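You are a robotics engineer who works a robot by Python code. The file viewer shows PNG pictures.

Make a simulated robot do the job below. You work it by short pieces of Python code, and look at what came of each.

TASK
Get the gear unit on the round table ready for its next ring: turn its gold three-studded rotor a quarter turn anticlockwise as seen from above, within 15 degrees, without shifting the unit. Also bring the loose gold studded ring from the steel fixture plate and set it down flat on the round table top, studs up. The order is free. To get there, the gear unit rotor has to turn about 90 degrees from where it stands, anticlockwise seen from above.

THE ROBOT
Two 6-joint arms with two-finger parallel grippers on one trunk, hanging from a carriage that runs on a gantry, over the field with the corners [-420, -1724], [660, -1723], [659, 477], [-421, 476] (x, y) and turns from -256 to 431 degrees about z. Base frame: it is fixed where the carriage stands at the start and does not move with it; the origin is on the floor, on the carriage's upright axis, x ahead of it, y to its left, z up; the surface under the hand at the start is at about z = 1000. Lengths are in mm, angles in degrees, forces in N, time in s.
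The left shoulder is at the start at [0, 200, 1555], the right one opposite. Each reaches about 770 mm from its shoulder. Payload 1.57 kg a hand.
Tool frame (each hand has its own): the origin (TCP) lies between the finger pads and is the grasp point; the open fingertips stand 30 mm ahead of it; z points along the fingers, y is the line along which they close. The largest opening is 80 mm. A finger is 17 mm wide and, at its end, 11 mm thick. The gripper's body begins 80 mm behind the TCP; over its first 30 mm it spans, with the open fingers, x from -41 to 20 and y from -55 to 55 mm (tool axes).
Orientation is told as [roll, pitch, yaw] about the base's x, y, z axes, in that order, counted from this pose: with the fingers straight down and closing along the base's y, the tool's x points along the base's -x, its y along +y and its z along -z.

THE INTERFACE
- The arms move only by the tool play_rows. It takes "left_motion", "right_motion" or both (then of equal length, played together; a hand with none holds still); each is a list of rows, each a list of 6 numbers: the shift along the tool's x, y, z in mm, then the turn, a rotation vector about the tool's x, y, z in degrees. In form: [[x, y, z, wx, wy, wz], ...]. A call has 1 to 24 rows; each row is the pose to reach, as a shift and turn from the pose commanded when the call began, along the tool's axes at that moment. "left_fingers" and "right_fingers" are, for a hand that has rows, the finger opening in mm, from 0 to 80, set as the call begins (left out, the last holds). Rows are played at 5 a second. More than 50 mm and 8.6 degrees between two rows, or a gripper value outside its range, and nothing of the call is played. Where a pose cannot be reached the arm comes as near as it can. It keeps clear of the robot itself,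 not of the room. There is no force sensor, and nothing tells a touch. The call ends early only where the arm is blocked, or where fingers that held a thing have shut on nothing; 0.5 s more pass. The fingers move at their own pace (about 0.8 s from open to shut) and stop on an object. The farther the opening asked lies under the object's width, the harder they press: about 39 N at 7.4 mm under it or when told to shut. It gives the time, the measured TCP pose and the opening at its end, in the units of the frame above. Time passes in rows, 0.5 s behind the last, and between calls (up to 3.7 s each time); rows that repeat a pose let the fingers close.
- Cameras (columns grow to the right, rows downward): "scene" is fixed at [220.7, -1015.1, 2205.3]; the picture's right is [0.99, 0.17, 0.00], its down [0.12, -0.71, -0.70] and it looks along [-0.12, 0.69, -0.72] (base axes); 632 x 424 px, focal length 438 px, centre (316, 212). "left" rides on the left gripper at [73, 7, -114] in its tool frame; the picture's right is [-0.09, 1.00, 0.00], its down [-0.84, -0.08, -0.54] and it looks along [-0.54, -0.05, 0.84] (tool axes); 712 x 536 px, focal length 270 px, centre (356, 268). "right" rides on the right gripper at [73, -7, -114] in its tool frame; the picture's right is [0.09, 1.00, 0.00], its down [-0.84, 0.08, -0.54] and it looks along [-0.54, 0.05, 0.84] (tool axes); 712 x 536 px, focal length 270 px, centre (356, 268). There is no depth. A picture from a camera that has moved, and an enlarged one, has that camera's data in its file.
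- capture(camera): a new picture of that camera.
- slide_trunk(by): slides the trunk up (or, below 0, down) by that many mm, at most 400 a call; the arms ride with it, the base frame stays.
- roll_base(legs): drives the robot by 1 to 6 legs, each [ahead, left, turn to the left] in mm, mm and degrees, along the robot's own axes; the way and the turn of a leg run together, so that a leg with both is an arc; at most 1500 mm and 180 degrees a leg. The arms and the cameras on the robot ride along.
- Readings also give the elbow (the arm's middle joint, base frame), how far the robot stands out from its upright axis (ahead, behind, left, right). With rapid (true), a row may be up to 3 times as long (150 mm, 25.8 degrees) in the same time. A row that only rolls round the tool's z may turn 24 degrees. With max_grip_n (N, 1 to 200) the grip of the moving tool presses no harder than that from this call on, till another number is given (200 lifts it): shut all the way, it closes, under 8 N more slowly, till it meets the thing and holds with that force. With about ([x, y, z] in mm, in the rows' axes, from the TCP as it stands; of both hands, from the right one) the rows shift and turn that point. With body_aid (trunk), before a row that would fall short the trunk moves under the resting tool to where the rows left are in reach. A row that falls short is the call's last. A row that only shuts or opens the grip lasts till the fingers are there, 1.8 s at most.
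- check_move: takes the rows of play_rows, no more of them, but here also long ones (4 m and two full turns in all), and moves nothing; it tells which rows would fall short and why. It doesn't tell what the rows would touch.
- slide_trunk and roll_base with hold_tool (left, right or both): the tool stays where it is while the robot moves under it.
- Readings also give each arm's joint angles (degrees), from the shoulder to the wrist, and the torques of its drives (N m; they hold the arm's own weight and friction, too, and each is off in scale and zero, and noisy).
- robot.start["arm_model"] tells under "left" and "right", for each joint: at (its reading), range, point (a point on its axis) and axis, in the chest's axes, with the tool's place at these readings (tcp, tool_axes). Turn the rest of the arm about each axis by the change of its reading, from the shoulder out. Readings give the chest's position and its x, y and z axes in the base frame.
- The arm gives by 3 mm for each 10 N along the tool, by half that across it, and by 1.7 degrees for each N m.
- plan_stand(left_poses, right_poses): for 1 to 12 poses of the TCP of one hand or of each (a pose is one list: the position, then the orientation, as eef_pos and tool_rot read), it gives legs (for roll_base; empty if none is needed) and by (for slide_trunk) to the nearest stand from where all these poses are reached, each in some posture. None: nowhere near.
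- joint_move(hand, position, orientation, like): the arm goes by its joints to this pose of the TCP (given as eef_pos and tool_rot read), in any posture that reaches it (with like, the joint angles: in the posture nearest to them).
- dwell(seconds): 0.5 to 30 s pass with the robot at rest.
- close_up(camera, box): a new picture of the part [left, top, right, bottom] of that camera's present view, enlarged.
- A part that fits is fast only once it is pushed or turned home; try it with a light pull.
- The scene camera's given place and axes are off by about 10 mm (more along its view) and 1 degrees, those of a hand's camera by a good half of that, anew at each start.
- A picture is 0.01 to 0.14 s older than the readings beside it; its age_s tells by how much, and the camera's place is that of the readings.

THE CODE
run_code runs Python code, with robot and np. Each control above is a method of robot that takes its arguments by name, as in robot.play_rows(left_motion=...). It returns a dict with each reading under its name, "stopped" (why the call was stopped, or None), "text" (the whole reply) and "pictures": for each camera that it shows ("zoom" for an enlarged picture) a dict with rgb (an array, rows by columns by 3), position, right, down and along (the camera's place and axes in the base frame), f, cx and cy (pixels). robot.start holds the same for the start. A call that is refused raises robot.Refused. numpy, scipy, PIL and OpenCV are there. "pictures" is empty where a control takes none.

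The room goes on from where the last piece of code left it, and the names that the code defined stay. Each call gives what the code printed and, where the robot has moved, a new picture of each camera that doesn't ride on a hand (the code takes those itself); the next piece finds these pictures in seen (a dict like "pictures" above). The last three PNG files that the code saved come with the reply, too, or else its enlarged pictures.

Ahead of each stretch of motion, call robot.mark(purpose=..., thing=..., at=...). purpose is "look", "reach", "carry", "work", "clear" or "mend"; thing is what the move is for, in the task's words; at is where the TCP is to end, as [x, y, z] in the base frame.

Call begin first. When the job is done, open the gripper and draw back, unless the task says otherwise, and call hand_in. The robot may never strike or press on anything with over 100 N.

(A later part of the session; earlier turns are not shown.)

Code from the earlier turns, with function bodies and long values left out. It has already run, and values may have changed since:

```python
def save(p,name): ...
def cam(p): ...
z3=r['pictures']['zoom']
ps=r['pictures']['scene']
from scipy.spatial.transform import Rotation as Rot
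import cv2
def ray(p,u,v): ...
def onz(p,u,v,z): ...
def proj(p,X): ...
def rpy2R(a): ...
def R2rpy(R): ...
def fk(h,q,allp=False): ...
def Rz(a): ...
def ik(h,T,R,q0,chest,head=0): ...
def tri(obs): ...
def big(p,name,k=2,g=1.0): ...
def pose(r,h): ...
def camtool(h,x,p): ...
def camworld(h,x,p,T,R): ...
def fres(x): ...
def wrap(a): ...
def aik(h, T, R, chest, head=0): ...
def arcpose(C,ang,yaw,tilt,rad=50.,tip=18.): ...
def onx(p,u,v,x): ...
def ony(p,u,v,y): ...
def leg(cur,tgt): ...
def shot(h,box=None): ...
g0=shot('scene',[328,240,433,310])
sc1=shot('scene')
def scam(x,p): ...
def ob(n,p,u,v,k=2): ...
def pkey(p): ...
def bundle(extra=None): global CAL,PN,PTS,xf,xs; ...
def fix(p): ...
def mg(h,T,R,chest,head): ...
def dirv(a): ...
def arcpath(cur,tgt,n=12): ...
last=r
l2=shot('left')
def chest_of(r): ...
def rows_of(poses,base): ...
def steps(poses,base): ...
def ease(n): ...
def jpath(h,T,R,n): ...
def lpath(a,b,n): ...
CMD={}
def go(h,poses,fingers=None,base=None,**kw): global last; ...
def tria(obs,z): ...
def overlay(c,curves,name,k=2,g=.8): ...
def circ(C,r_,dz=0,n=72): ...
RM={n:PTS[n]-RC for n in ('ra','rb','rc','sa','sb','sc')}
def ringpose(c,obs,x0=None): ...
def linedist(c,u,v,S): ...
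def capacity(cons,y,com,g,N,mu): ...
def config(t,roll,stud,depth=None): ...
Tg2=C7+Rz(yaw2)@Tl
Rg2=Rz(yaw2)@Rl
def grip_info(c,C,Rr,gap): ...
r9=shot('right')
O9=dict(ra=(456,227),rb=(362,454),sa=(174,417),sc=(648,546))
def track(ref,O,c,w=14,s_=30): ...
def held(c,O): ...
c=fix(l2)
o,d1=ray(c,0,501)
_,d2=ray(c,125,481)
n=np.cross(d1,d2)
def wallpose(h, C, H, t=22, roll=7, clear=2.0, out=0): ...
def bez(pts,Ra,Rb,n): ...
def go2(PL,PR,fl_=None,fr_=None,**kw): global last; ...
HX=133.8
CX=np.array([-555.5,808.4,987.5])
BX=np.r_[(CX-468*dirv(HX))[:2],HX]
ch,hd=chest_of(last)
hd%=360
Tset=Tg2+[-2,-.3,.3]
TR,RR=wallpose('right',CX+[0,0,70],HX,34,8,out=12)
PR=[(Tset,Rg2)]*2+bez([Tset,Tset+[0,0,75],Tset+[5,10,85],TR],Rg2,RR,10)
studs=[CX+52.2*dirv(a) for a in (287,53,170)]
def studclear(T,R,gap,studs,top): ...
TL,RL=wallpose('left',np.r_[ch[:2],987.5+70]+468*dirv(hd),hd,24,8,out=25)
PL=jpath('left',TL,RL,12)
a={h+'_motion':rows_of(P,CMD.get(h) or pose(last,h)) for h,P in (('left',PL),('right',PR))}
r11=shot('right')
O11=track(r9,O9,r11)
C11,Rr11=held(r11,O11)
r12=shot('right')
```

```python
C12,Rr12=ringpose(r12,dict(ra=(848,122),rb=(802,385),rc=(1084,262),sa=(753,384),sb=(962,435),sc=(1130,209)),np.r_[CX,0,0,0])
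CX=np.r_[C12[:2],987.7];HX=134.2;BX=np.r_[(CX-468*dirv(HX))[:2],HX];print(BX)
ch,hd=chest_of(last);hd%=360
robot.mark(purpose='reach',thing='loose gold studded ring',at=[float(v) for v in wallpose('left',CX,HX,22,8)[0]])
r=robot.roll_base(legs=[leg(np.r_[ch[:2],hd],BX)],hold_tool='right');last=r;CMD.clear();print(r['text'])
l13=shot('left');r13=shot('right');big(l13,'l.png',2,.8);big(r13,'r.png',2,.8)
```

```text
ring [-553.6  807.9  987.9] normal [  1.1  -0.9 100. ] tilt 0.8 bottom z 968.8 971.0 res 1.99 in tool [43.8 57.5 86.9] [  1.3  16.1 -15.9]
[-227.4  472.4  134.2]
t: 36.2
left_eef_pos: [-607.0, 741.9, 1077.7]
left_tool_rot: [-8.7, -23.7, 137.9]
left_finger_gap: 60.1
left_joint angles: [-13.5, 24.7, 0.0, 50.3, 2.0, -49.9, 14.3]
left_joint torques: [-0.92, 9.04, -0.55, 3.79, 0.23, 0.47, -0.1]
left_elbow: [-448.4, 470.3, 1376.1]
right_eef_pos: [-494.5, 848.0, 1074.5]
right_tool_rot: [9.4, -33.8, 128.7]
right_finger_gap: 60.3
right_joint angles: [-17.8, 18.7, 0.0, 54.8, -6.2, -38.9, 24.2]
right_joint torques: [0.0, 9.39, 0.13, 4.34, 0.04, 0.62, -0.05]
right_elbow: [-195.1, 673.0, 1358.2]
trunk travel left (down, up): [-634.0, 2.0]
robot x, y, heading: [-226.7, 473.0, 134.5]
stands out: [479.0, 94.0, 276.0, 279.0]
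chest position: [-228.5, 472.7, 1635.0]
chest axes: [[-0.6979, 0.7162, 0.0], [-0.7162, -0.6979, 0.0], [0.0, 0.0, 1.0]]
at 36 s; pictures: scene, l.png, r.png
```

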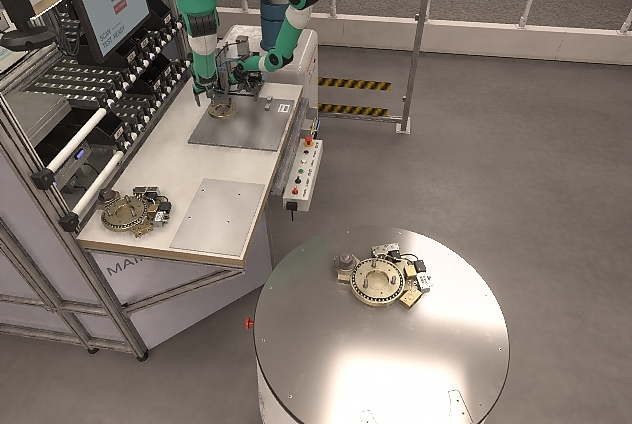

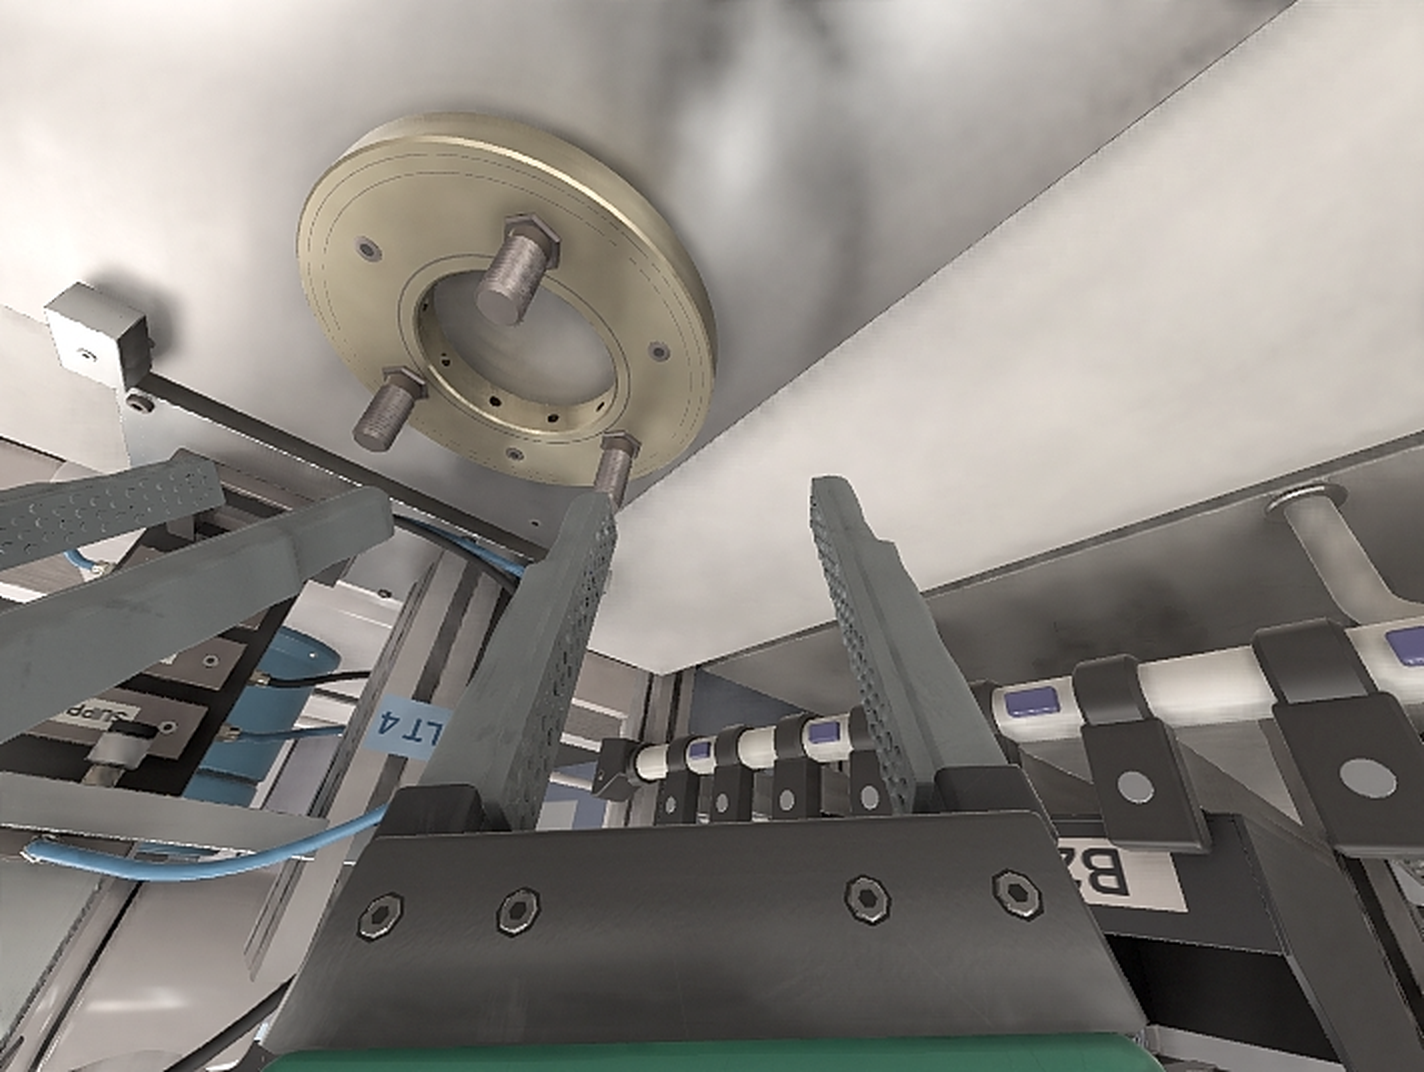

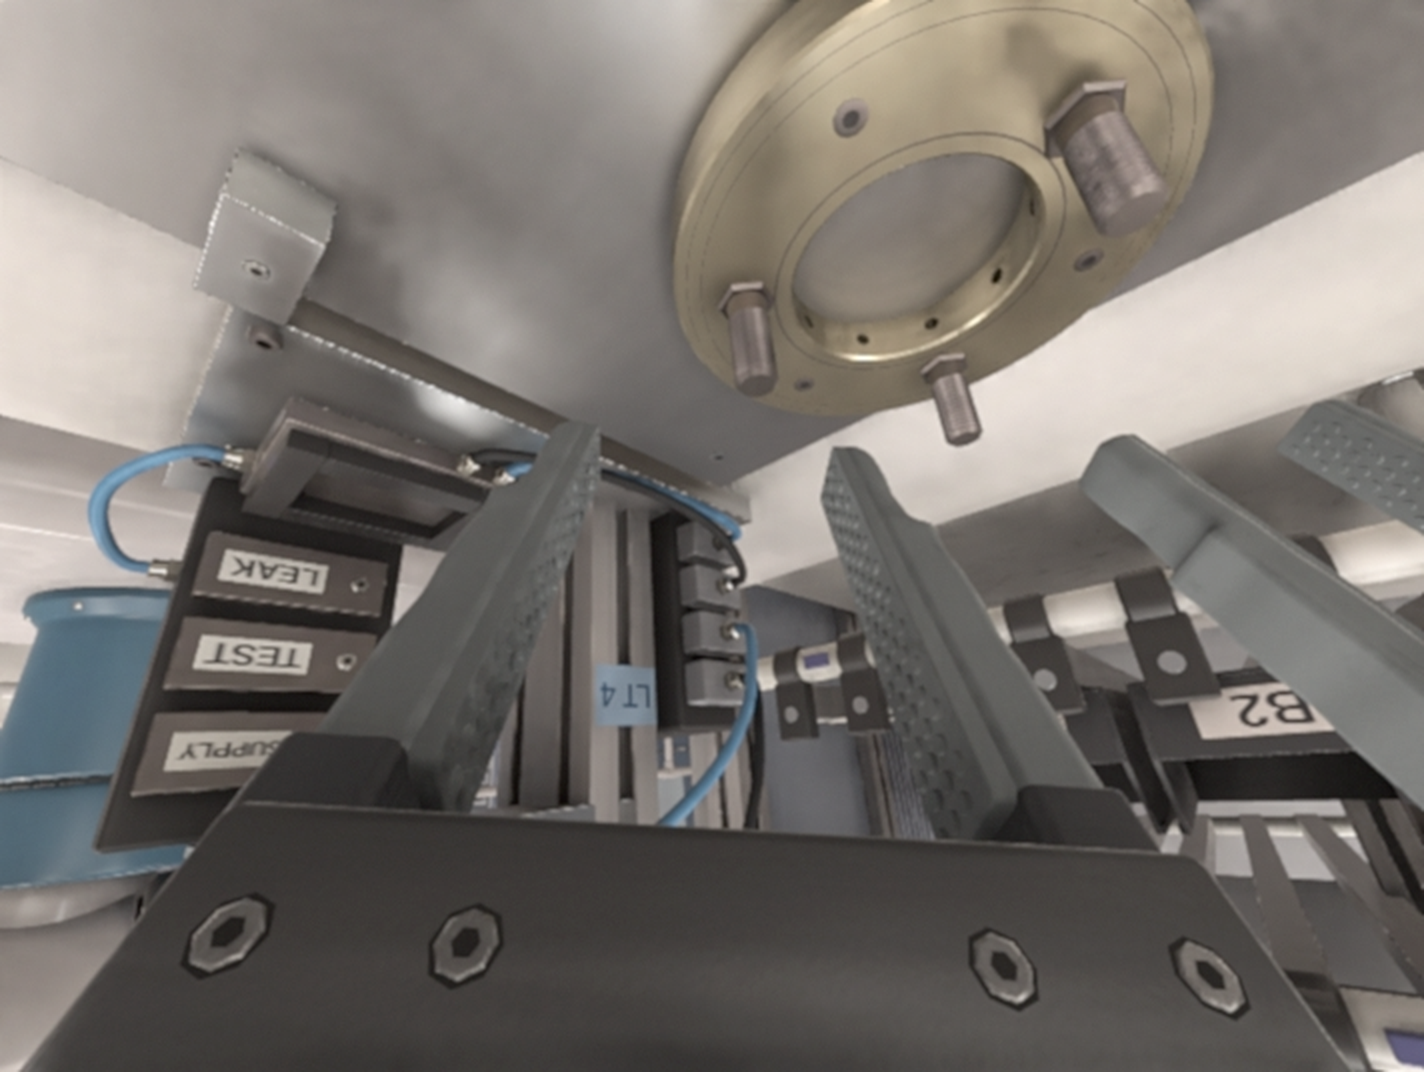

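```python
CL,RrL=ringpose(l13,dict(ra=(368,249),rb=(515,454),rc=(659,351),sa=(368,439),sc=(498,306)),np.r_[CX,0,0,0])
CR,RrR=ringpose(r13,dict(ra=(850,119),rb=(804,385),rc=(1088,260),sa=(757,385),sb=(963,437),sc=(1135,213)),np.r_[CX,0,0,0])
assert np.linalg.norm(CL-CR)<4
ch,hd=chest_of(last);HX=hd
GL=wallpose('left',np.r_[CL[:2],(CL[2]+987.7)/2+70],HX,22,6,2.6);GR=wallpose('right',np.r_[CR[:2],(CR[2]+987.7)/2+70],HX,22,6,2.6)
print(GL[0],GR[0],mg('left',*GL,ch,hd),mg('right',*GR,ch,hd))
studs=[CR+RrR@RM[n] for n in ('sa','sb','sc')]
print([round(studclear(G_[0]-[0,0,70],G_[1],g_,studs,1022),1) for G_ in (GL,GR) for g_ in (56,39)])
go2(lpath(pose(last,'left'),GL,4),lpath(pose(last,'right'),GR,4),56,56)
r=robot.slide_trunk(by=-70);last=r;print(r['text'])
for h in list(CMD): CMD[h]=(CMD[h][0]-[0,0,70],CMD[h][1])
l14=shot('left');r14=shot('right');big(l14,'l.png',2,.8);big(r14,'r.png',2,.8)
```

```text
ring [-553.   808.5  987.6] normal [  0.6  -0.2 100. ] tilt 0.4 bottom z 969.2 970.1 res 0.68 in tool [ 32.  -71.9  96.3] [-12.2   4.6  -9.2]
ring [-553.1  807.5  987.7] normal [ -0.3  -0.5 100. ] tilt 0.3 bottom z 969.3 970.1 res 0.96 in tool [44.1 57.8 85.5] [  1.3  16.8 -15.8]
[-588.2  761.6 1076.3] [-505.3  841.5 1076.3] 6.050220792933949 5.56626167359051
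[np.float64(16.5), np.float64(16.6), np.float64(15.4), np.float64(7.2)]
left pos [-587.   762.  1075.8] rot [-6.5, -22.0, 136.7] err [ 1.2  0.4 -0.5] [0.1 0.1 0. ] gap 55.8 q [-18.0, 29.7, 0.0, 41.9, -1.8, -48.8, 20.0] tau [-0.74, 10.24, -0.6, 3.62, 0.23, 0.36, -0.13]
right pos [-506.   841.7 1076.7] rot [6.3, -22.0, 132.0] err [-0.7  0.2  0.4] [ 0.2 -0.   0.1] gap 56.5 q [-17.9, 29.5, 0.0, 42.8, -1.9, -49.5, 19.9] tau [0.09, 11.12, 0.05, 4.1, 0.09, 0.46, -0.07]
stopped None t 37.5 chest [-228.5, 472.7, 1635.0]
t: 39.0
left_eef_pos: [-586.3, 761.5, 1006.2]
left_tool_rot: [-6.4, -22.0, 136.7]
left_finger_gap: 55.8
left_joint angles: [-18.0, 29.8, 0.0, 42.1, -2.0, -49.1, 20.2]
left_joint torques: [-0.65, 9.01, -0.55, 3.17, 0.3, 0.57, -0.15]
left_elbow: [-450.7, 496.7, 1316.8]
right_eef_pos: [-505.9, 841.0, 1007.5]
right_tool_rot: [6.3, -22.0, 132.0]
right_finger_gap: 56.5
right_joint angles: [-17.9, 29.4, 0.0, 43.0, -1.9, -49.6, 19.8]
right_joint torques: [-0.57, 10.69, 0.1, 4.03, -0.08, 0.46, 0.02]
right_elbow: [-240.8, 695.3, 1313.8]
trunk travel left (down, up): [-564.0, 72.0]
robot x, y, heading: [-226.7, 473.0, 134.5]
stands out: [477.0, 94.0, 279.0, 279.0]
chest position: [-228.0, 472.4, 1564.1]
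chest axes: [[-0.6979, 0.7162, 0.0], [-0.7162, -0.6979, 0.0001], [0.0, 0.0, 1.0]]
at 39 s; pictures: scene, l.png, r.png
```

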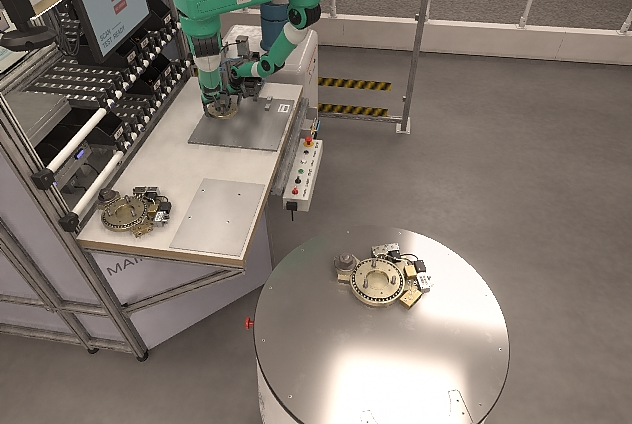

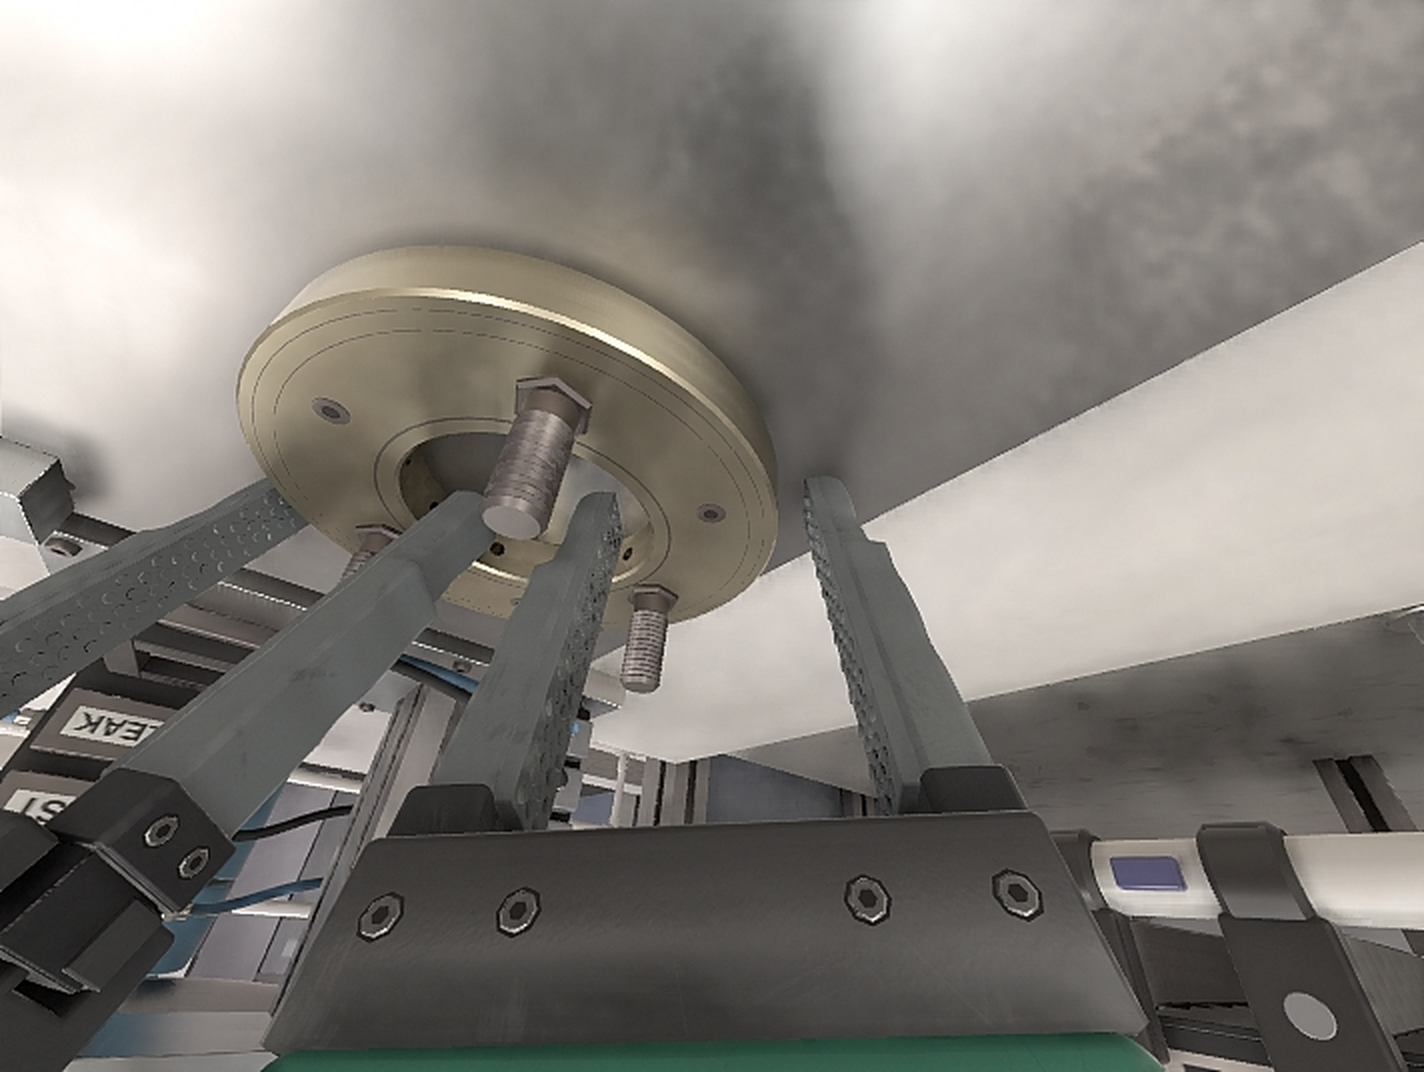

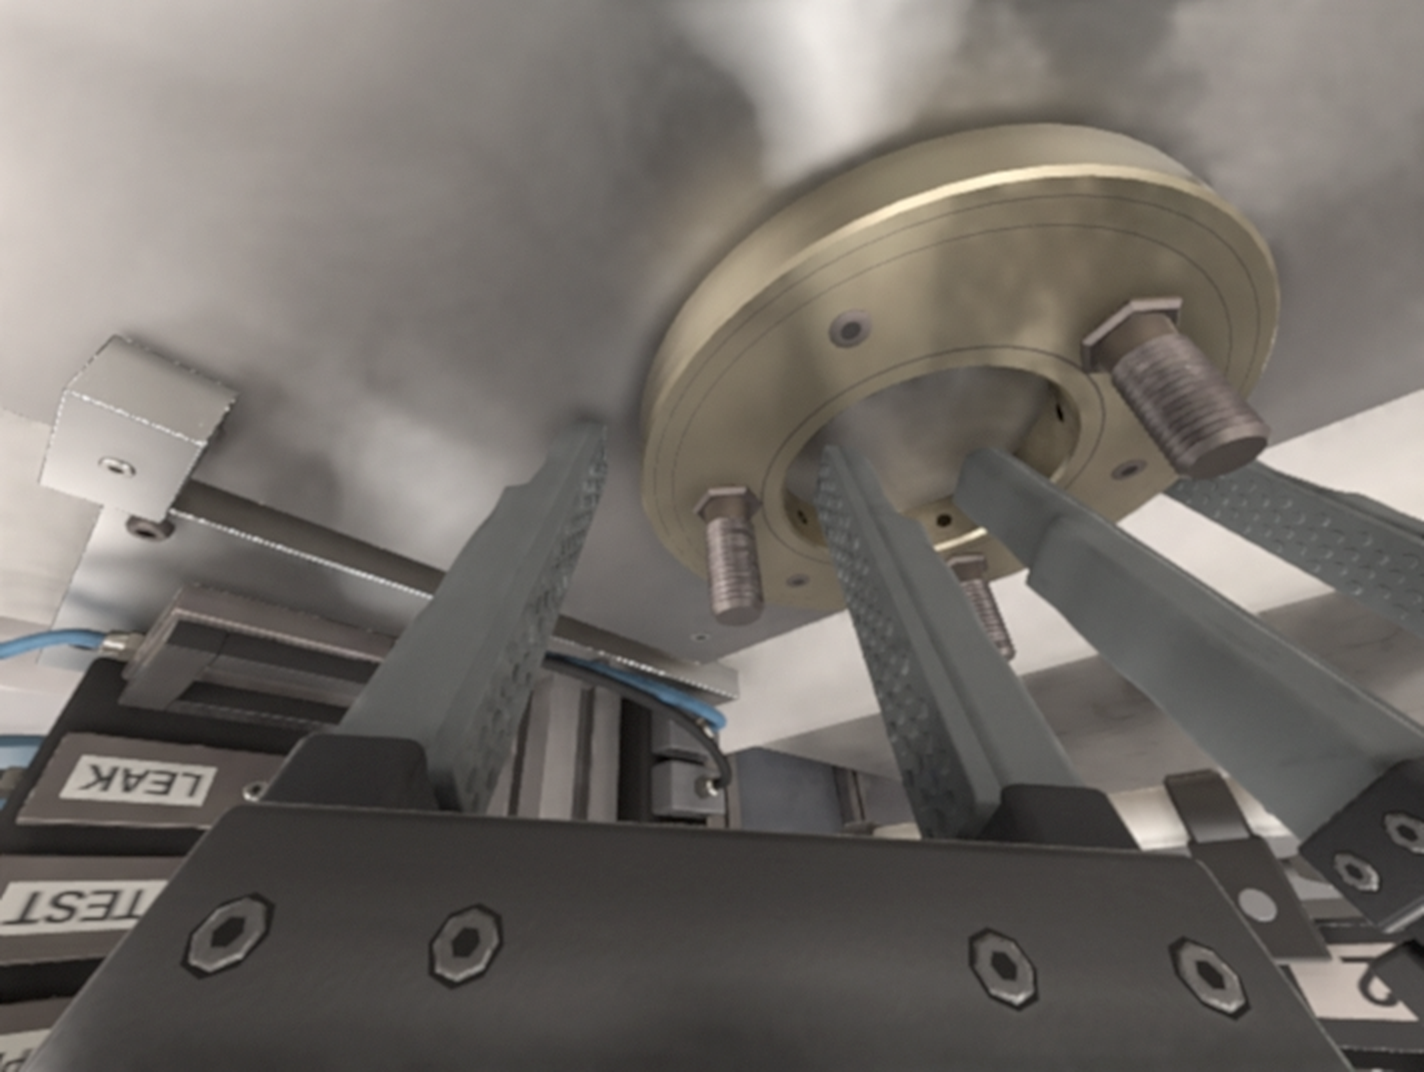

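```python
go2([(CMD['left'][0]-[0,0,.6],CMD['left'][1])],[(CMD['right'][0]-[0,0,1.3],CMD['right'][1])],0,0)
l15=shot('left');r15=shot('right');big(l15,'l.png',1,.8);big(r15,'r.png',1,.8)
def track(ref,O,c,s_=30):
    out={}
    A=cv2.GaussianBlur(cv2.cvtColor(ref['rgb'],cv2.COLOR_RGB2GRAY),(0,0),.8);B=cv2.GaussianBlur(cv2.cvtColor(c['rgb'],cv2.COLOR_RGB2GRAY),(0,0),.8)
    A=cv2.resize(A,None,fx=2,fy=2,interpolation=cv2.INTER_CUBIC);B=cv2.resize(B,None,fx=2,fy=2,interpolation=cv2.INTER_CUBIC)
    for n,(u,v) in O.items():
        k={'ra':26,'rb':15,'rc':20,'sa':26,'sb':20,'sc':30}[n]
        m=cv2.matchTemplate(B[v-k-s_:v+k+s_+1,u-k-s_:u+k+s_+1],A[v-k:v+k+1,u-k:u+k+1],cv2.TM_CCOEFF_NORMED);_,q,_,l=cv2.minMaxLoc(m)
        out[n]=(u+l[0]-s_,v+l[1]-s_);print(n,out[n],round(q,2),end='; ')
    print();return out
OL=track(l14,dict(ra=(330,411),rc=(711,513),sb=(640,686),sc=(511,522)),l15)
OR=track(r14,dict(ra=(850,329),rb=(797,581),rc=(1129,469),sa=(738,617),sc=(1228,456)),r15)
x0=np.r_[CX,Rot.from_matrix(RrR).as_rotvec()]
CL,RrL=ringpose(l15,OL,x0);grip_info(l15,CL,RrL,last['left_finger_gap'])
CR,RrR=ringpose(r15,OR,x0);grip_info(r15,CR,RrR,last['right_finger_gap'])
```

```text
left pos [-587.6  760.  1005.4] rot [-5.7, -22.0, 136.0] err [ 0.6 -1.6 -0.3] [-0.4  0.6 -0.4] gap 38.8 q [-18.3, 30.1, 0.0, 41.3, -2.7, -48.9, 20.2] tau [-1.09, 9.91, -0.49, 3.19, 0.7, 0.87, 0.26]
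right pos [-505.   840.2 1007. ] rot [6.1, -22.0, 132.6] err [ 0.3 -1.3  2. ] [ 0.3 -0.2  0.6] gap 39.1 q [-17.9, 29.7, 0.0, 42.2, -1.8, -49.2, 19.2] tau [-0.34, 10.71, 0.05, 4.14, 0.46, 0.3, 0.26]
stopped None t 39.9 chest [-228.0, 472.3, 1564.1]
ra (326, 421) 0.99; rc (709, 517) 0.99; sb (641, 691) 0.96; sc (508, 530) 0.97; 
ra (853, 334) 0.99; rb (794, 586) 0.85; rc (1128, 477) 0.98; sa (737, 621) 0.98; sc (1220, 469) 0.85; 
ring [-552.8  806.9  987.7] normal [ -0.1   0.  100. ] tilt 0.1 bottom z 969.6 969.8 res 0.22 in tool [ -0.3 -55.7  24.9] [ -9.7   3.4 -11.3]
stud top in tool [ 29.7 -36.5 -25.9]
(8.5, -19.4, 36.0, -11.3) (-8.5, -19.4, 37.2, -5.0) (8.5, 19.4, 74.3, -14.9) (-8.5, 19.4, 75.2, -8.5) 
ring [-553.2  806.8  988.4] normal [  0.6   0.1 100. ] tilt 0.3 bottom z 970.0 970.8 res 1.03 in tool [-0.5 55.6 26.3] [  0.8   4.4 -13.6]
stud top in tool [ 30.8  82.4 -20.2]
(8.5, -19.55, 74.6, -13.8) (-8.5, -19.55, 75.3, -7.5) (8.5, 19.55, 36.0, -10.1) (-8.5, 19.55, 37.0, -3.8)
at 40 s; pictures: scene, l.png, r.png
```

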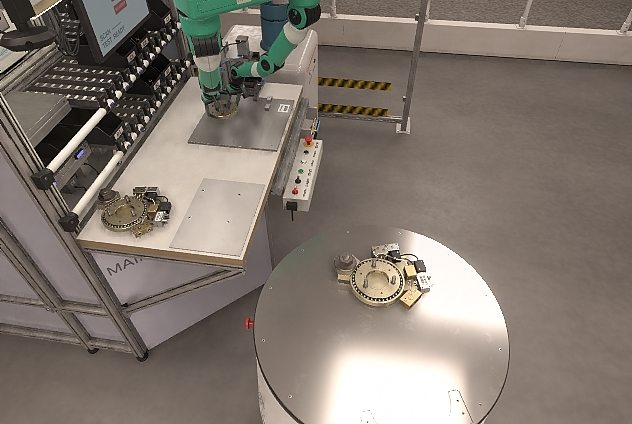

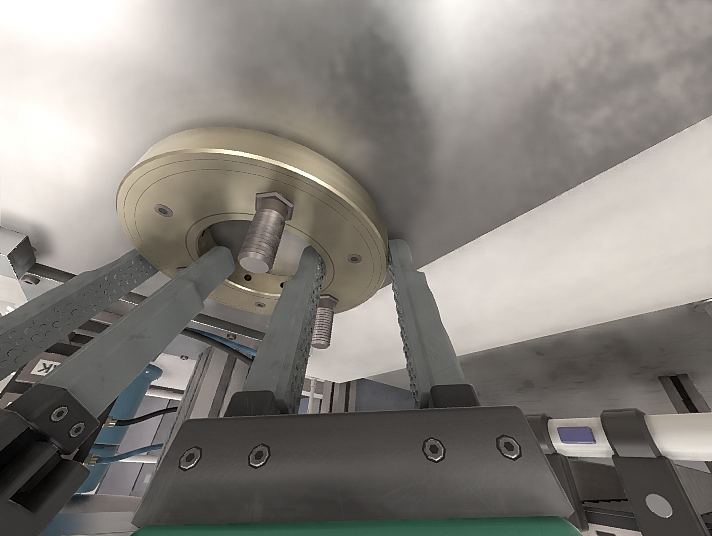

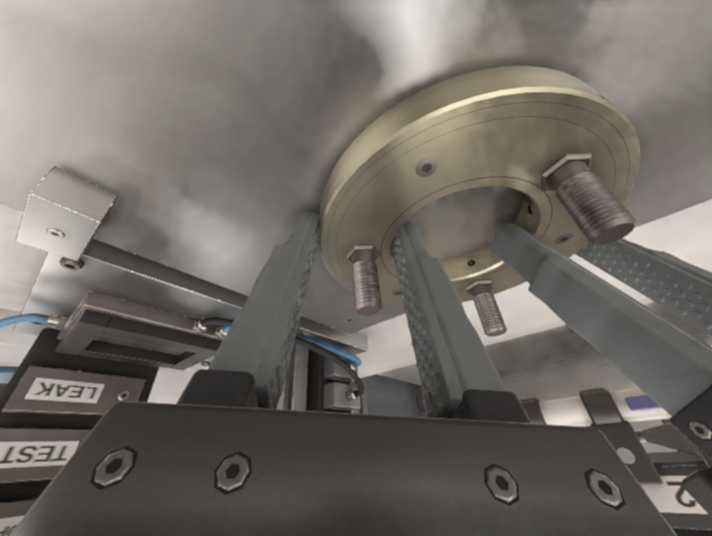

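```python
robot.mark(purpose='carry',thing='loose gold studded ring',at=[5,-290,1036])
r=robot.slide_trunk(by=70);last=r;print(r['text'])
for h in list(CMD): CMD[h]=(CMD[h][0]+[0,0,70],CMD[h][1])
l16=shot('left');r16=shot('right');big(l16,'l.png',1,.8)
def both(l,r_):
    out=[]
    for ref,O,c,C,Rr in ((l15,OL,l,CL,RrL),(r15,OR,r_,CR,RrR)):
        Rw=c['R']@ref['R'].T
        C_,R_=ringpose(c,track(ref,O,c),np.r_[c['T']+Rw@(C-ref['T']),Rot.from_matrix(Rw@Rr).as_rotvec()]);grip_info(c,C_,R_,last[c['h']+'_finger_gap']);out.append((C_,R_))
    return out
o16=both(l16,r16)
c=fix(sc1)
TP=np.array([onz(c,u,v,1000) for u,v in [(254.5,325),(263,287),(293,251),(509.5,350),(500,303),(480,272),(362,225.5),(420,234),(490,410),(293,415),(268,378)]])
A=np.c_[2*TP[:,:2],np.ones(len(TP))];s=np.linalg.lstsq(A,(TP[:,:2]**2).sum(1),rcond=None)[0];TC=s[:2];print('table',TC,np.linalg.norm(TP[:,:2]-TC,axis=1))
c=fix(g0)
print('nut block',[onz(c,u/2,v/2,1000) for u,v in [(118,475),(257,495)]],[onz(c,u/2,v/2,1025) for u,v in [(78,205),(117,415),(290,178)]],'nut top',[onz(c,217/2,207/2,z) for z in (1050,1060,1070)],'washer',onz(c,215/2,272/2,1033))
c=fix(z3);U2=np.array([onz(c,u,v,990) for u,v in [(432,240),(425,275),(442,190),(355,290),(275,325),(380,105),(400,275)]]);print('unit2',U2)
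```

```text
t: 41.4
left_eef_pos: [-586.6, 760.3, 1075.7]
left_tool_rot: [-5.5, -21.8, 135.7]
left_finger_gap: 38.7
left_joint angles: [-18.3, 30.2, 0.0, 41.1, -2.5, -48.8, 19.8]
left_joint torques: [-0.09, 14.16, -0.54, 6.22, 0.57, 1.07, 0.61]
left_elbow: [-451.2, 497.2, 1390.0]
right_eef_pos: [-504.2, 839.1, 1076.5]
right_tool_rot: [5.8, -21.6, 132.5]
right_finger_gap: 39.1
right_joint angles: [-18.0, 29.7, 0.0, 42.2, -2.1, -49.6, 19.7]
right_joint torques: [1.44, 15.07, 0.12, 7.82, 0.46, 1.47, 0.66]
right_elbow: [-243.0, 695.3, 1390.6]
trunk travel left (down, up): [-634.0, 2.0]
robot x, y, heading: [-226.7, 473.0, 134.5]
stands out: [475.0, 94.0, 279.0, 279.0]
chest position: [-226.7, 472.6, 1637.1]
chest axes: [[-0.6979, 0.7162, -0.0009], [-0.7162, -0.6979, 0.0], [-0.0006, 0.0006, 1.0]]
ra (325, 421) 0.96; rc (710, 517) 0.97; sb (639, 707) 0.58; sc (509, 531) 0.9; 
ring [-551.5  805.6 1061.1] normal [ 2.  -2.9 99.9] tilt 2.0 bottom z 1040.4 1045.7 res 2.74 in tool [ -0.6 -55.2  21.4] [ -8.9   1.2 -11.1]
stud top in tool [ 31.2 -35.2 -28. ]
(8.5, -19.35, 35.2, -14.2) (-8.5, -19.35, 36.7, -8.4) (8.5, 19.35, 73.5, -17.4) (-8.5, 19.35, 74.5, -11.6) 
ra (853, 333) 0.99; rb (794, 586) 0.91; rc (1128, 477) 0.93; sa (737, 617) 0.56; sc (1220, 468) 0.97; 
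ring [-552.6  805.7 1057.3] normal [  0.4   0.5 100. ] tilt 0.4 bottom z 1038.8 1039.7 res 0.85 in tool [-0.4 55.8 26.6] [  0.5   4.2 -13.4]
stud top in tool [ 30.9  82.4 -19.9]
(8.5, -19.55, 74.9, -13.0) (-8.5, -19.55, 75.6, -6.7) (8.5, 19.55, 36.3, -9.6) (-8.5, 19.55, 37.2, -3.3) 
table [ 302.2 -274.7] [392.1 393.6 388.4 387.4 393.  396.6 388.2 388.9 388.  393.6 388. ]
nut block [array([ 153.7, -152.3, 1000. ]), array([ 192.8, -153. , 1000. ])] [array([ 132.3,  -78.9, 1025. ]), array([ 152.4, -150. , 1025. ]), array([ 191.2,  -59.9, 1025. ])] nut top [array([ 172.8,  -93.2, 1050. ]), array([ 173.2, -101. , 1060. ]), array([ 173.6, -108.8, 1070. ])] washer [ 174.  -102.9 1033. ]
unit2 [[-526.9   48.9  990. ]
 [-517.4   11.   990. ]
 [-540.9  105.2  990. ]
 [-566.8  -13.1  990. ]
 [-614.2  -58.   990. ]
 [-635.1  196.9  990. ]
 [-537.4    7.9  990. ]]
at 41 s; pictures: scene, l.png
```

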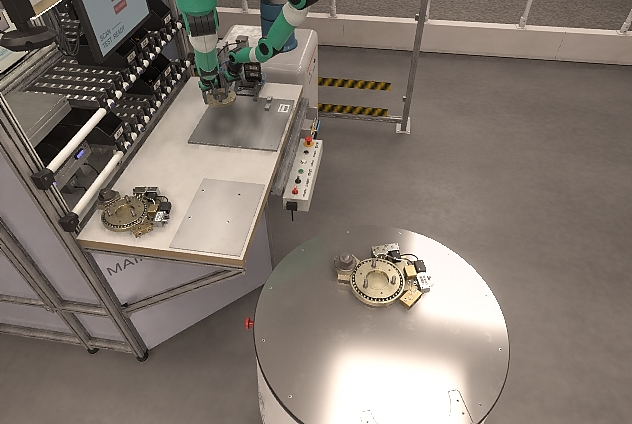

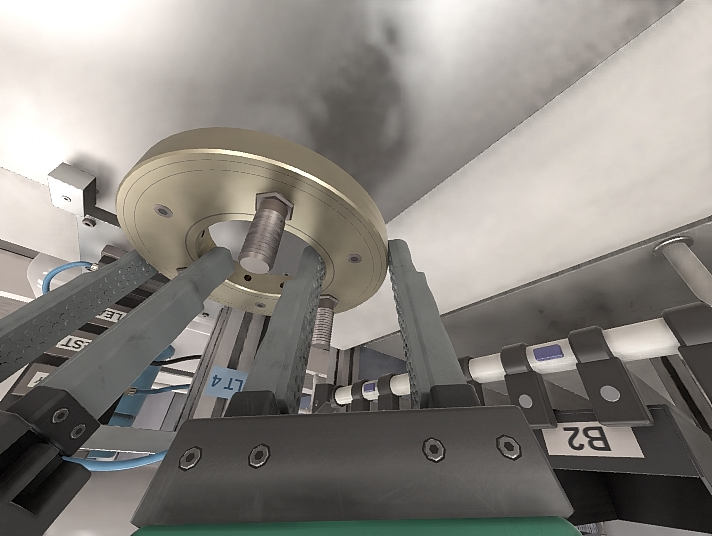

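```python
c=fix(g0)
for z in (1020,1025,1030):
    S=np.array([onz(c,u/2,v/2,z) for u,v in [(398,408),(740,365),(647,641)]]);print(S.mean(0),np.linalg.norm(S-S.mean(0),axis=1).round(2).tolist())
    St=np.array([onz(c,u/2,v/2,z+34) for u,v in [(560,246),(797,447),(457,492)]])-S.mean(0);print('  studs',np.hypot(St[:,0],St[:,1]),np.degrees(np.arctan2(St[:,1],St[:,0])))
print('ring screw radius',np.linalg.norm(RM['ra']),np.linalg.norm(RM['rb']),np.linalg.norm(RM['rc']))
Cn=np.array([284,-150,1049.])
def devs(chest,H,a0,off,tilt):
    out=[]
    for d in (0,30,60,90):
        ok=[e for e in range(-60,61,5) if mg('left',*arcpose(Cn,a0+d,a0+d+off+e,tilt,52),chest,H)>3]
        out.append(min(ok,key=abs) if ok else 99)
    return out
res=[]
for ring in [(50,-290),(55,-330),(80,-300),(110,-330),(150,-350),(200,-390)]:
    for H in range(265,336,5):
        chest=np.r_[ring,1635.]-466*dirv(H)
        for a0,off in ((229,0),(109,180)):
            dv=devs(chest,H,a0,off,32);m=max(map(abs,dv))
            if m<=40: print(ring,H,chest[:2],a0,dv,'edge',round(390-75-np.linalg.norm(ring-TC)),'nut',round(np.linalg.norm(np.array(ring)-[174,-103])-128))
```

```text
[ 284.1 -144.3 1020. ] [56.52, 56.19, 56.35]
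  studs [51.4 52.2 53. ] [ 107.9  -10.  -134.9]
[ 283.9 -147.9 1025. ] [56.29, 55.95, 56.12]
  studs [51.1 52.  52.8] [ 107.9  -10.1 -134.9]
[ 283.6 -151.5 1030. ] [56.05, 55.72, 55.88]
  studs [50.8 51.8 52.7] [ 108.   -10.2 -134.8]
ring screw radius 56.300915881946544 56.24322034441836 56.26887973190785
(50, -290) 265 [ 90.6 174.2] 229 [20, 0, 0, -30] edge 62 nut 96
(50, -290) 270 [ 50. 176.] 229 [25, 0, 0, -20] edge 62 nut 96
(50, -290) 275 [  9.4 174.2] 229 [30, 0, 0, -15] edge 62 nut 96
(50, -290) 280 [-30.9 168.9] 229 [35, 5, 0, -5] edge 62 nut 96
(50, -290) 285 [-70.6 160.1] 229 [35, 0, 0, 0] edge 62 nut 96
(50, -290) 290 [-109.4  147.9] 229 [35, 0, 0, 0] edge 62 nut 96
(50, -290) 295 [-146.9  132.3] 229 [25, 10, 0, 0] edge 62 nut 96
(50, -290) 300 [-183.   113.6] 109 [0, 0, -20, -40] edge 62 nut 96
(50, -290) 305 [-217.3   91.7] 109 [0, 0, -5, -35] edge 62 nut 96
(50, -290) 310 [-249.5   67. ] 109 [0, 0, 0, -40] edge 62 nut 96
(55, -330) 265 [ 95.6 134.2] 229 [20, 0, -5, -30] edge 62 nut 128
(55, -330) 270 [ 55. 136.] 229 [25, 0, 0, -20] edge 62 nut 128
(55, -330) 275 [ 14.4 134.2] 229 [30, 5, 0, -15] edge 62 nut 128
(55, -330) 280 [-25.9 128.9] 229 [40, 10, 0, -10] edge 62 nut 128
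(55, -330) 285 [-65.6 120.1] 229 [40, 15, 0, 0] edge 62 nut 128
(55, -330) 305 [-212.3   51.7] 109 [10, 0, -15, -40] edge 62 nut 128
(55, -330) 310 [-244.5   27. ] 109 [5, 0, 0, -20] edge 62 nut 128
(55, -330) 315 [-274.5   -0.5] 109 [0, 0, 0, -25] edge 62 nut 128
(55, -330) 320 [-302.   -30.5] 109 [20, 0, 0, -35] edge 62 nut 128
(80, -300) 265 [120.6 164.2] 229 [15, 0, -5, -35] edge 91 nut 90
(80, -300) 270 [ 80. 166.] 229 [20, 0, 0, -25] edge 91 nut 90
(80, -300) 275 [ 39.4 164.2] 229 [25, 0, 0, -20] edge 91 nut 90
(80, -300) 280 [ -0.9 158.9] 229 [30, 0, 0, -10] edge 91 nut 90
(80, -300) 285 [-40.6 150.1] 229 [35, 5, 0, 0] edge 91 nut 90
(80, -300) 290 [-79.4 137.9] 229 [35, 5, 0, 0] edge 91 nut 90
(80, -300) 295 [-116.9  122.3] 229 [40, 0, 0, 0] edge 91 nut 90
(80, -300) 300 [-153.   103.6] 229 [25, 10, 0, 0] edge 91 nut 90
(80, -300) 305 [-187.3   81.7] 109 [5, 0, -15, -40] edge 91 nut 90
(80, -300) 310 [-219.5   57. ] 109 [0, 0, -5, -25] edge 91 nut 90
(80, -300) 315 [-249.5   29.5] 109 [0, 0, 0, -30] edge 91 nut 90
(80, -300) 320 [-277.    -0.5] 109 [10, 0, 0, -40] edge 91 nut 90
(110, -330) 265 [150.6 134.2] 229 [10, 0, -15, -40] edge 115 nut 108
(110, -330) 270 [110. 136.] 229 [15, 0, -5, -30] edge 115 nut 108
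(110, -330) 275 [ 69.4 134.2] 229 [25, 0, 0, -25] edge 115 nut 108
(110, -330) 280 [ 29.1 128.9] 229 [30, 0, 0, -20] edge 115 nut 108
(110, -330) 285 [-10.6 120.1] 229 [35, 5, 0, -10] edge 115 nut 108
(110, -330) 290 [-49.4 107.9] 229 [40, 10, 0, 0] edge 115 nut 108
(110, -330) 315 [-219.5   -0.5] 109 [10, 0, -10, -35] edge 115 nut 108
(110, -330) 320 [-247.   -30.5] 109 [10, 0, 0, -15] edge 115 nut 108
(110, -330) 325 [-271.7  -62.7] 109 [5, 0, 0, -20] edge 115 nut 108
(110, -330) 330 [-293.6  -97. ] 109 [25, 0, 0, -25] edge 115 nut 108
(150, -350) 270 [150. 116.] 229 [10, 0, -15, -40] edge 145 nut 120
(150, -350) 275 [109.4 114.2] 229 [15, 0, -5, -30] edge 145 nut 120
(150, -350) 280 [ 69.1 108.9] 229 [25, 0, 0, -25] edge 145 nut 120
(150, -350) 285 [ 29.4 100.1] 229 [30, 5, 0, -15] edge 145 nut 120
(150, -350) 290 [-9.4 87.9] 229 [35, 10, 0, -10] edge 145 nut 120
(150, -350) 320 [-207.   -50.5] 109 [20, 0, -10, -40] edge 145 nut 120
(150, -350) 325 [-231.7  -82.7] 109 [20, 0, 0, -30] edge 145 nut 120
(150, -350) 330 [-253.6 -117. ] 109 [15, 0, 0, -15] edge 145 nut 120
(150, -350) 335 [-272.3 -153.1] 109 [20, 0, 0, -5] edge 145 nut 120
(200, -390) 275 [159.4  74.2] 229 [5, 0, -15, -40] edge 161 nut 160
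(200, -390) 280 [119.1  68.9] 229 [15, 0, -5, -30] edge 161 nut 160
(200, -390) 285 [79.4 60.1] 229 [20, 0, 0, -25] edge 161 nut 160
(200, -390) 290 [40.6 47.9] 229 [30, 5, 0, -15] edge 161 nut 160
(200, -390) 295 [ 3.1 32.3] 229 [40, 10, 0, -10] edge 161 nut 160
(200, -390) 325 [-181.7 -122.7] 109 [30, 0, -5, -35] edge 161 nut 160
(200, -390) 330 [-203.6 -157. ] 109 [35, 5, 0, -30] edge 161 nut 160
(200, -390) 335 [-222.3 -193.1] 109 [35, 5, 0, -20] edge 161 nut 160
at 41 s; pictures: none, as the robot has not moved
```

```python
ch,hd=chest_of(last)
B0=np.r_[ch[:2],hd];Bm=np.array([-10,385,190.]);B2=np.r_[(np.array([100,-310,0])-466*dirv(275))[:2],275.]
for b in arcpath(B0,Bm,7)+arcpath(Bm,B2,10)[1:]:
    c=b[:2]+466*dirv(b[2])[:2];print(b,c,'rack',round(c[0]-75+810),'unit2',round(np.linalg.norm(U2[:,:2]-c,axis=1).min()-75))
print(leg(B0,Bm),leg(Bm,B2))
```

```text
[-226.7  472.6  134.3] [-551.9  806.3] rack 183 unit2 540
[-198.2  443.9  143.5] [-573.   720.7] rack 162 unit2 452
[-165.4  420.1  152.8] [-580.   632.8] rack 155 unit2 364
[-129.2  401.9  162.1] [-572.7  544.9] rack 162 unit2 279
[-90.6 389.8 171.4] [-551.4  459.4] rack 184 unit2 200
[-50.5 384.1 180.7] [-516.4  378.4] rack 219 unit2 142
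[-10. 385. 190.] [-468.9  304.1] rack 266 unit2 123
[-20.5 357.6 199.4] [-460.   202.5] rack 275 unit2 52
[-26.4 328.8 208.9] [-434.5  103.7] rack 301 unit2 31
[-27.6 299.5 218.3] [-393.1   10.5] rack 342 unit2 49
[-23.8 270.4 227.8] [-337.   -74.7] rack 398 unit2 125
[-15.4 242.2 237.2] [-267.7 -149.6] rack 467 unit2 222
[ -2.4 215.9 246.7] [-187. -212.] rack 548 unit2 324
[ 14.7 192.  256.1] [ -97.2 -260.4] rack 638 unit2 425
[ 35.5 171.3 265.6] [  -0.6 -293.3] rack 734 unit2 525
[ 59.4 154.2 275. ] [ 100. -310.] rack 835 unit2 621
[-242.58035543276318, 17.558971043705274, 55.74142863929726] [154.64153781970862, 214.68567560579723, 85.0]
at 41 s; pictures: none, as the robot has not moved
```

```python
Bm=np.array([45,375,192.])
print(min(np.linalg.norm(U2[:,:2]-(b[:2]+466*dirv(b[2])[:2]),axis=1).min()-75 for b in arcpath(B0,Bm,12)+arcpath(Bm,B2,20)))
robot.mark(purpose='carry',thing='loose gold studded ring',at=[44,-306,1036])
r=robot.roll_base(legs=[leg(B0,Bm),leg(Bm,B2)]);last=r;CMD.clear();print(r['text'])
l17=shot('left');r17=shot('right');big(l17,'l.png',2,.8);big(r17,'r.png',2,.8)
OL.pop('sb');OL['rb']=(521,610);OR.pop('sa')
o17=both(l17,r17)
s17=shot('scene',[240,215,440,349]);big(s17,'s.png',2,.9)
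```

```text
74.48553688027806
t: 48.2
left_eef_pos: [153.3, -294.9, 1074.3]
left_tool_rot: [-6.0, -21.1, -83.2]
left_finger_gap: 38.7
left_joint angles: [-18.0, 30.9, 0.0, 39.8, -1.8, -48.9, 19.8]
left_joint torques: [0.1, 14.98, -0.53, 6.63, 0.31, 1.41, 0.62]
left_elbow: [217.3, -9.9, 1393.6]
right_eef_pos: [38.8, -304.0, 1075.4]
right_tool_rot: [5.2, -21.8, -86.8]
right_finger_gap: 38.8
right_joint angles: [-18.4, 29.9, 0.0, 41.8, -3.2, -49.3, 20.7]
right_joint torques: [0.67, 14.75, 0.16, 7.51, 0.34, 1.08, 0.46]
right_elbow: [-70.3, -25.7, 1387.7]
trunk travel left (down, up): [-635.0, 1.0]
robot x, y, heading: [60.0, 156.2, -85.0]
stands out: [475.0, 94.0, 279.0, 279.0]
chest position: [57.6, 155.6, 1635.5]
chest axes: [[0.0865, -0.9963, -0.001], [0.9963, 0.0865, 0.0], [0.0001, -0.001, 1.0]]
cut short: leg 2
ra (323, 417) 0.58; rc (709, 516) 0.96; sc (508, 530) 0.62; rb (521, 608) 0.95; 
ring [  96.7 -307.6 1057.1] normal [  0.5  -2.1 100. ] tilt 1.2 bottom z 1037.5 1040.7 res 0.43 in tool [  0.7 -55.5  24.1] [ -9.7   3.7 -10.9]
stud top in tool [ 30.3 -36.  -26.9]
(8.5, -19.35, 35.5, -11.8) (-8.5, -19.35, 37.4, -5.3) (8.5, 19.35, 73.9, -15.4) (-8.5, 19.35, 75.1, -8.9) 
ra (853, 334) 0.84; rb (790, 584) 0.7; rc (1132, 480) 0.91; sc (1250, 444) 0.49; 
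ring [  95.5 -305.8 1058.6] normal [ 3.9  3.7 99.9] tilt 3.1 bottom z 1036.6 1044.6 res 4.62 in tool [ 1.7 54.7 22.5] [  2.8   2.6 -14.1]
stud top in tool [ 34.8  82.4 -22.1]
(8.5, -19.4, 72.4, -18.7) (-8.5, -19.4, 74.0, -12.9) (8.5, 19.4, 34.0, -13.8) (-8.5, 19.4, 36.6, -8.0)
at 48 s; pictures: scene, l.png, r.png, s.png
```

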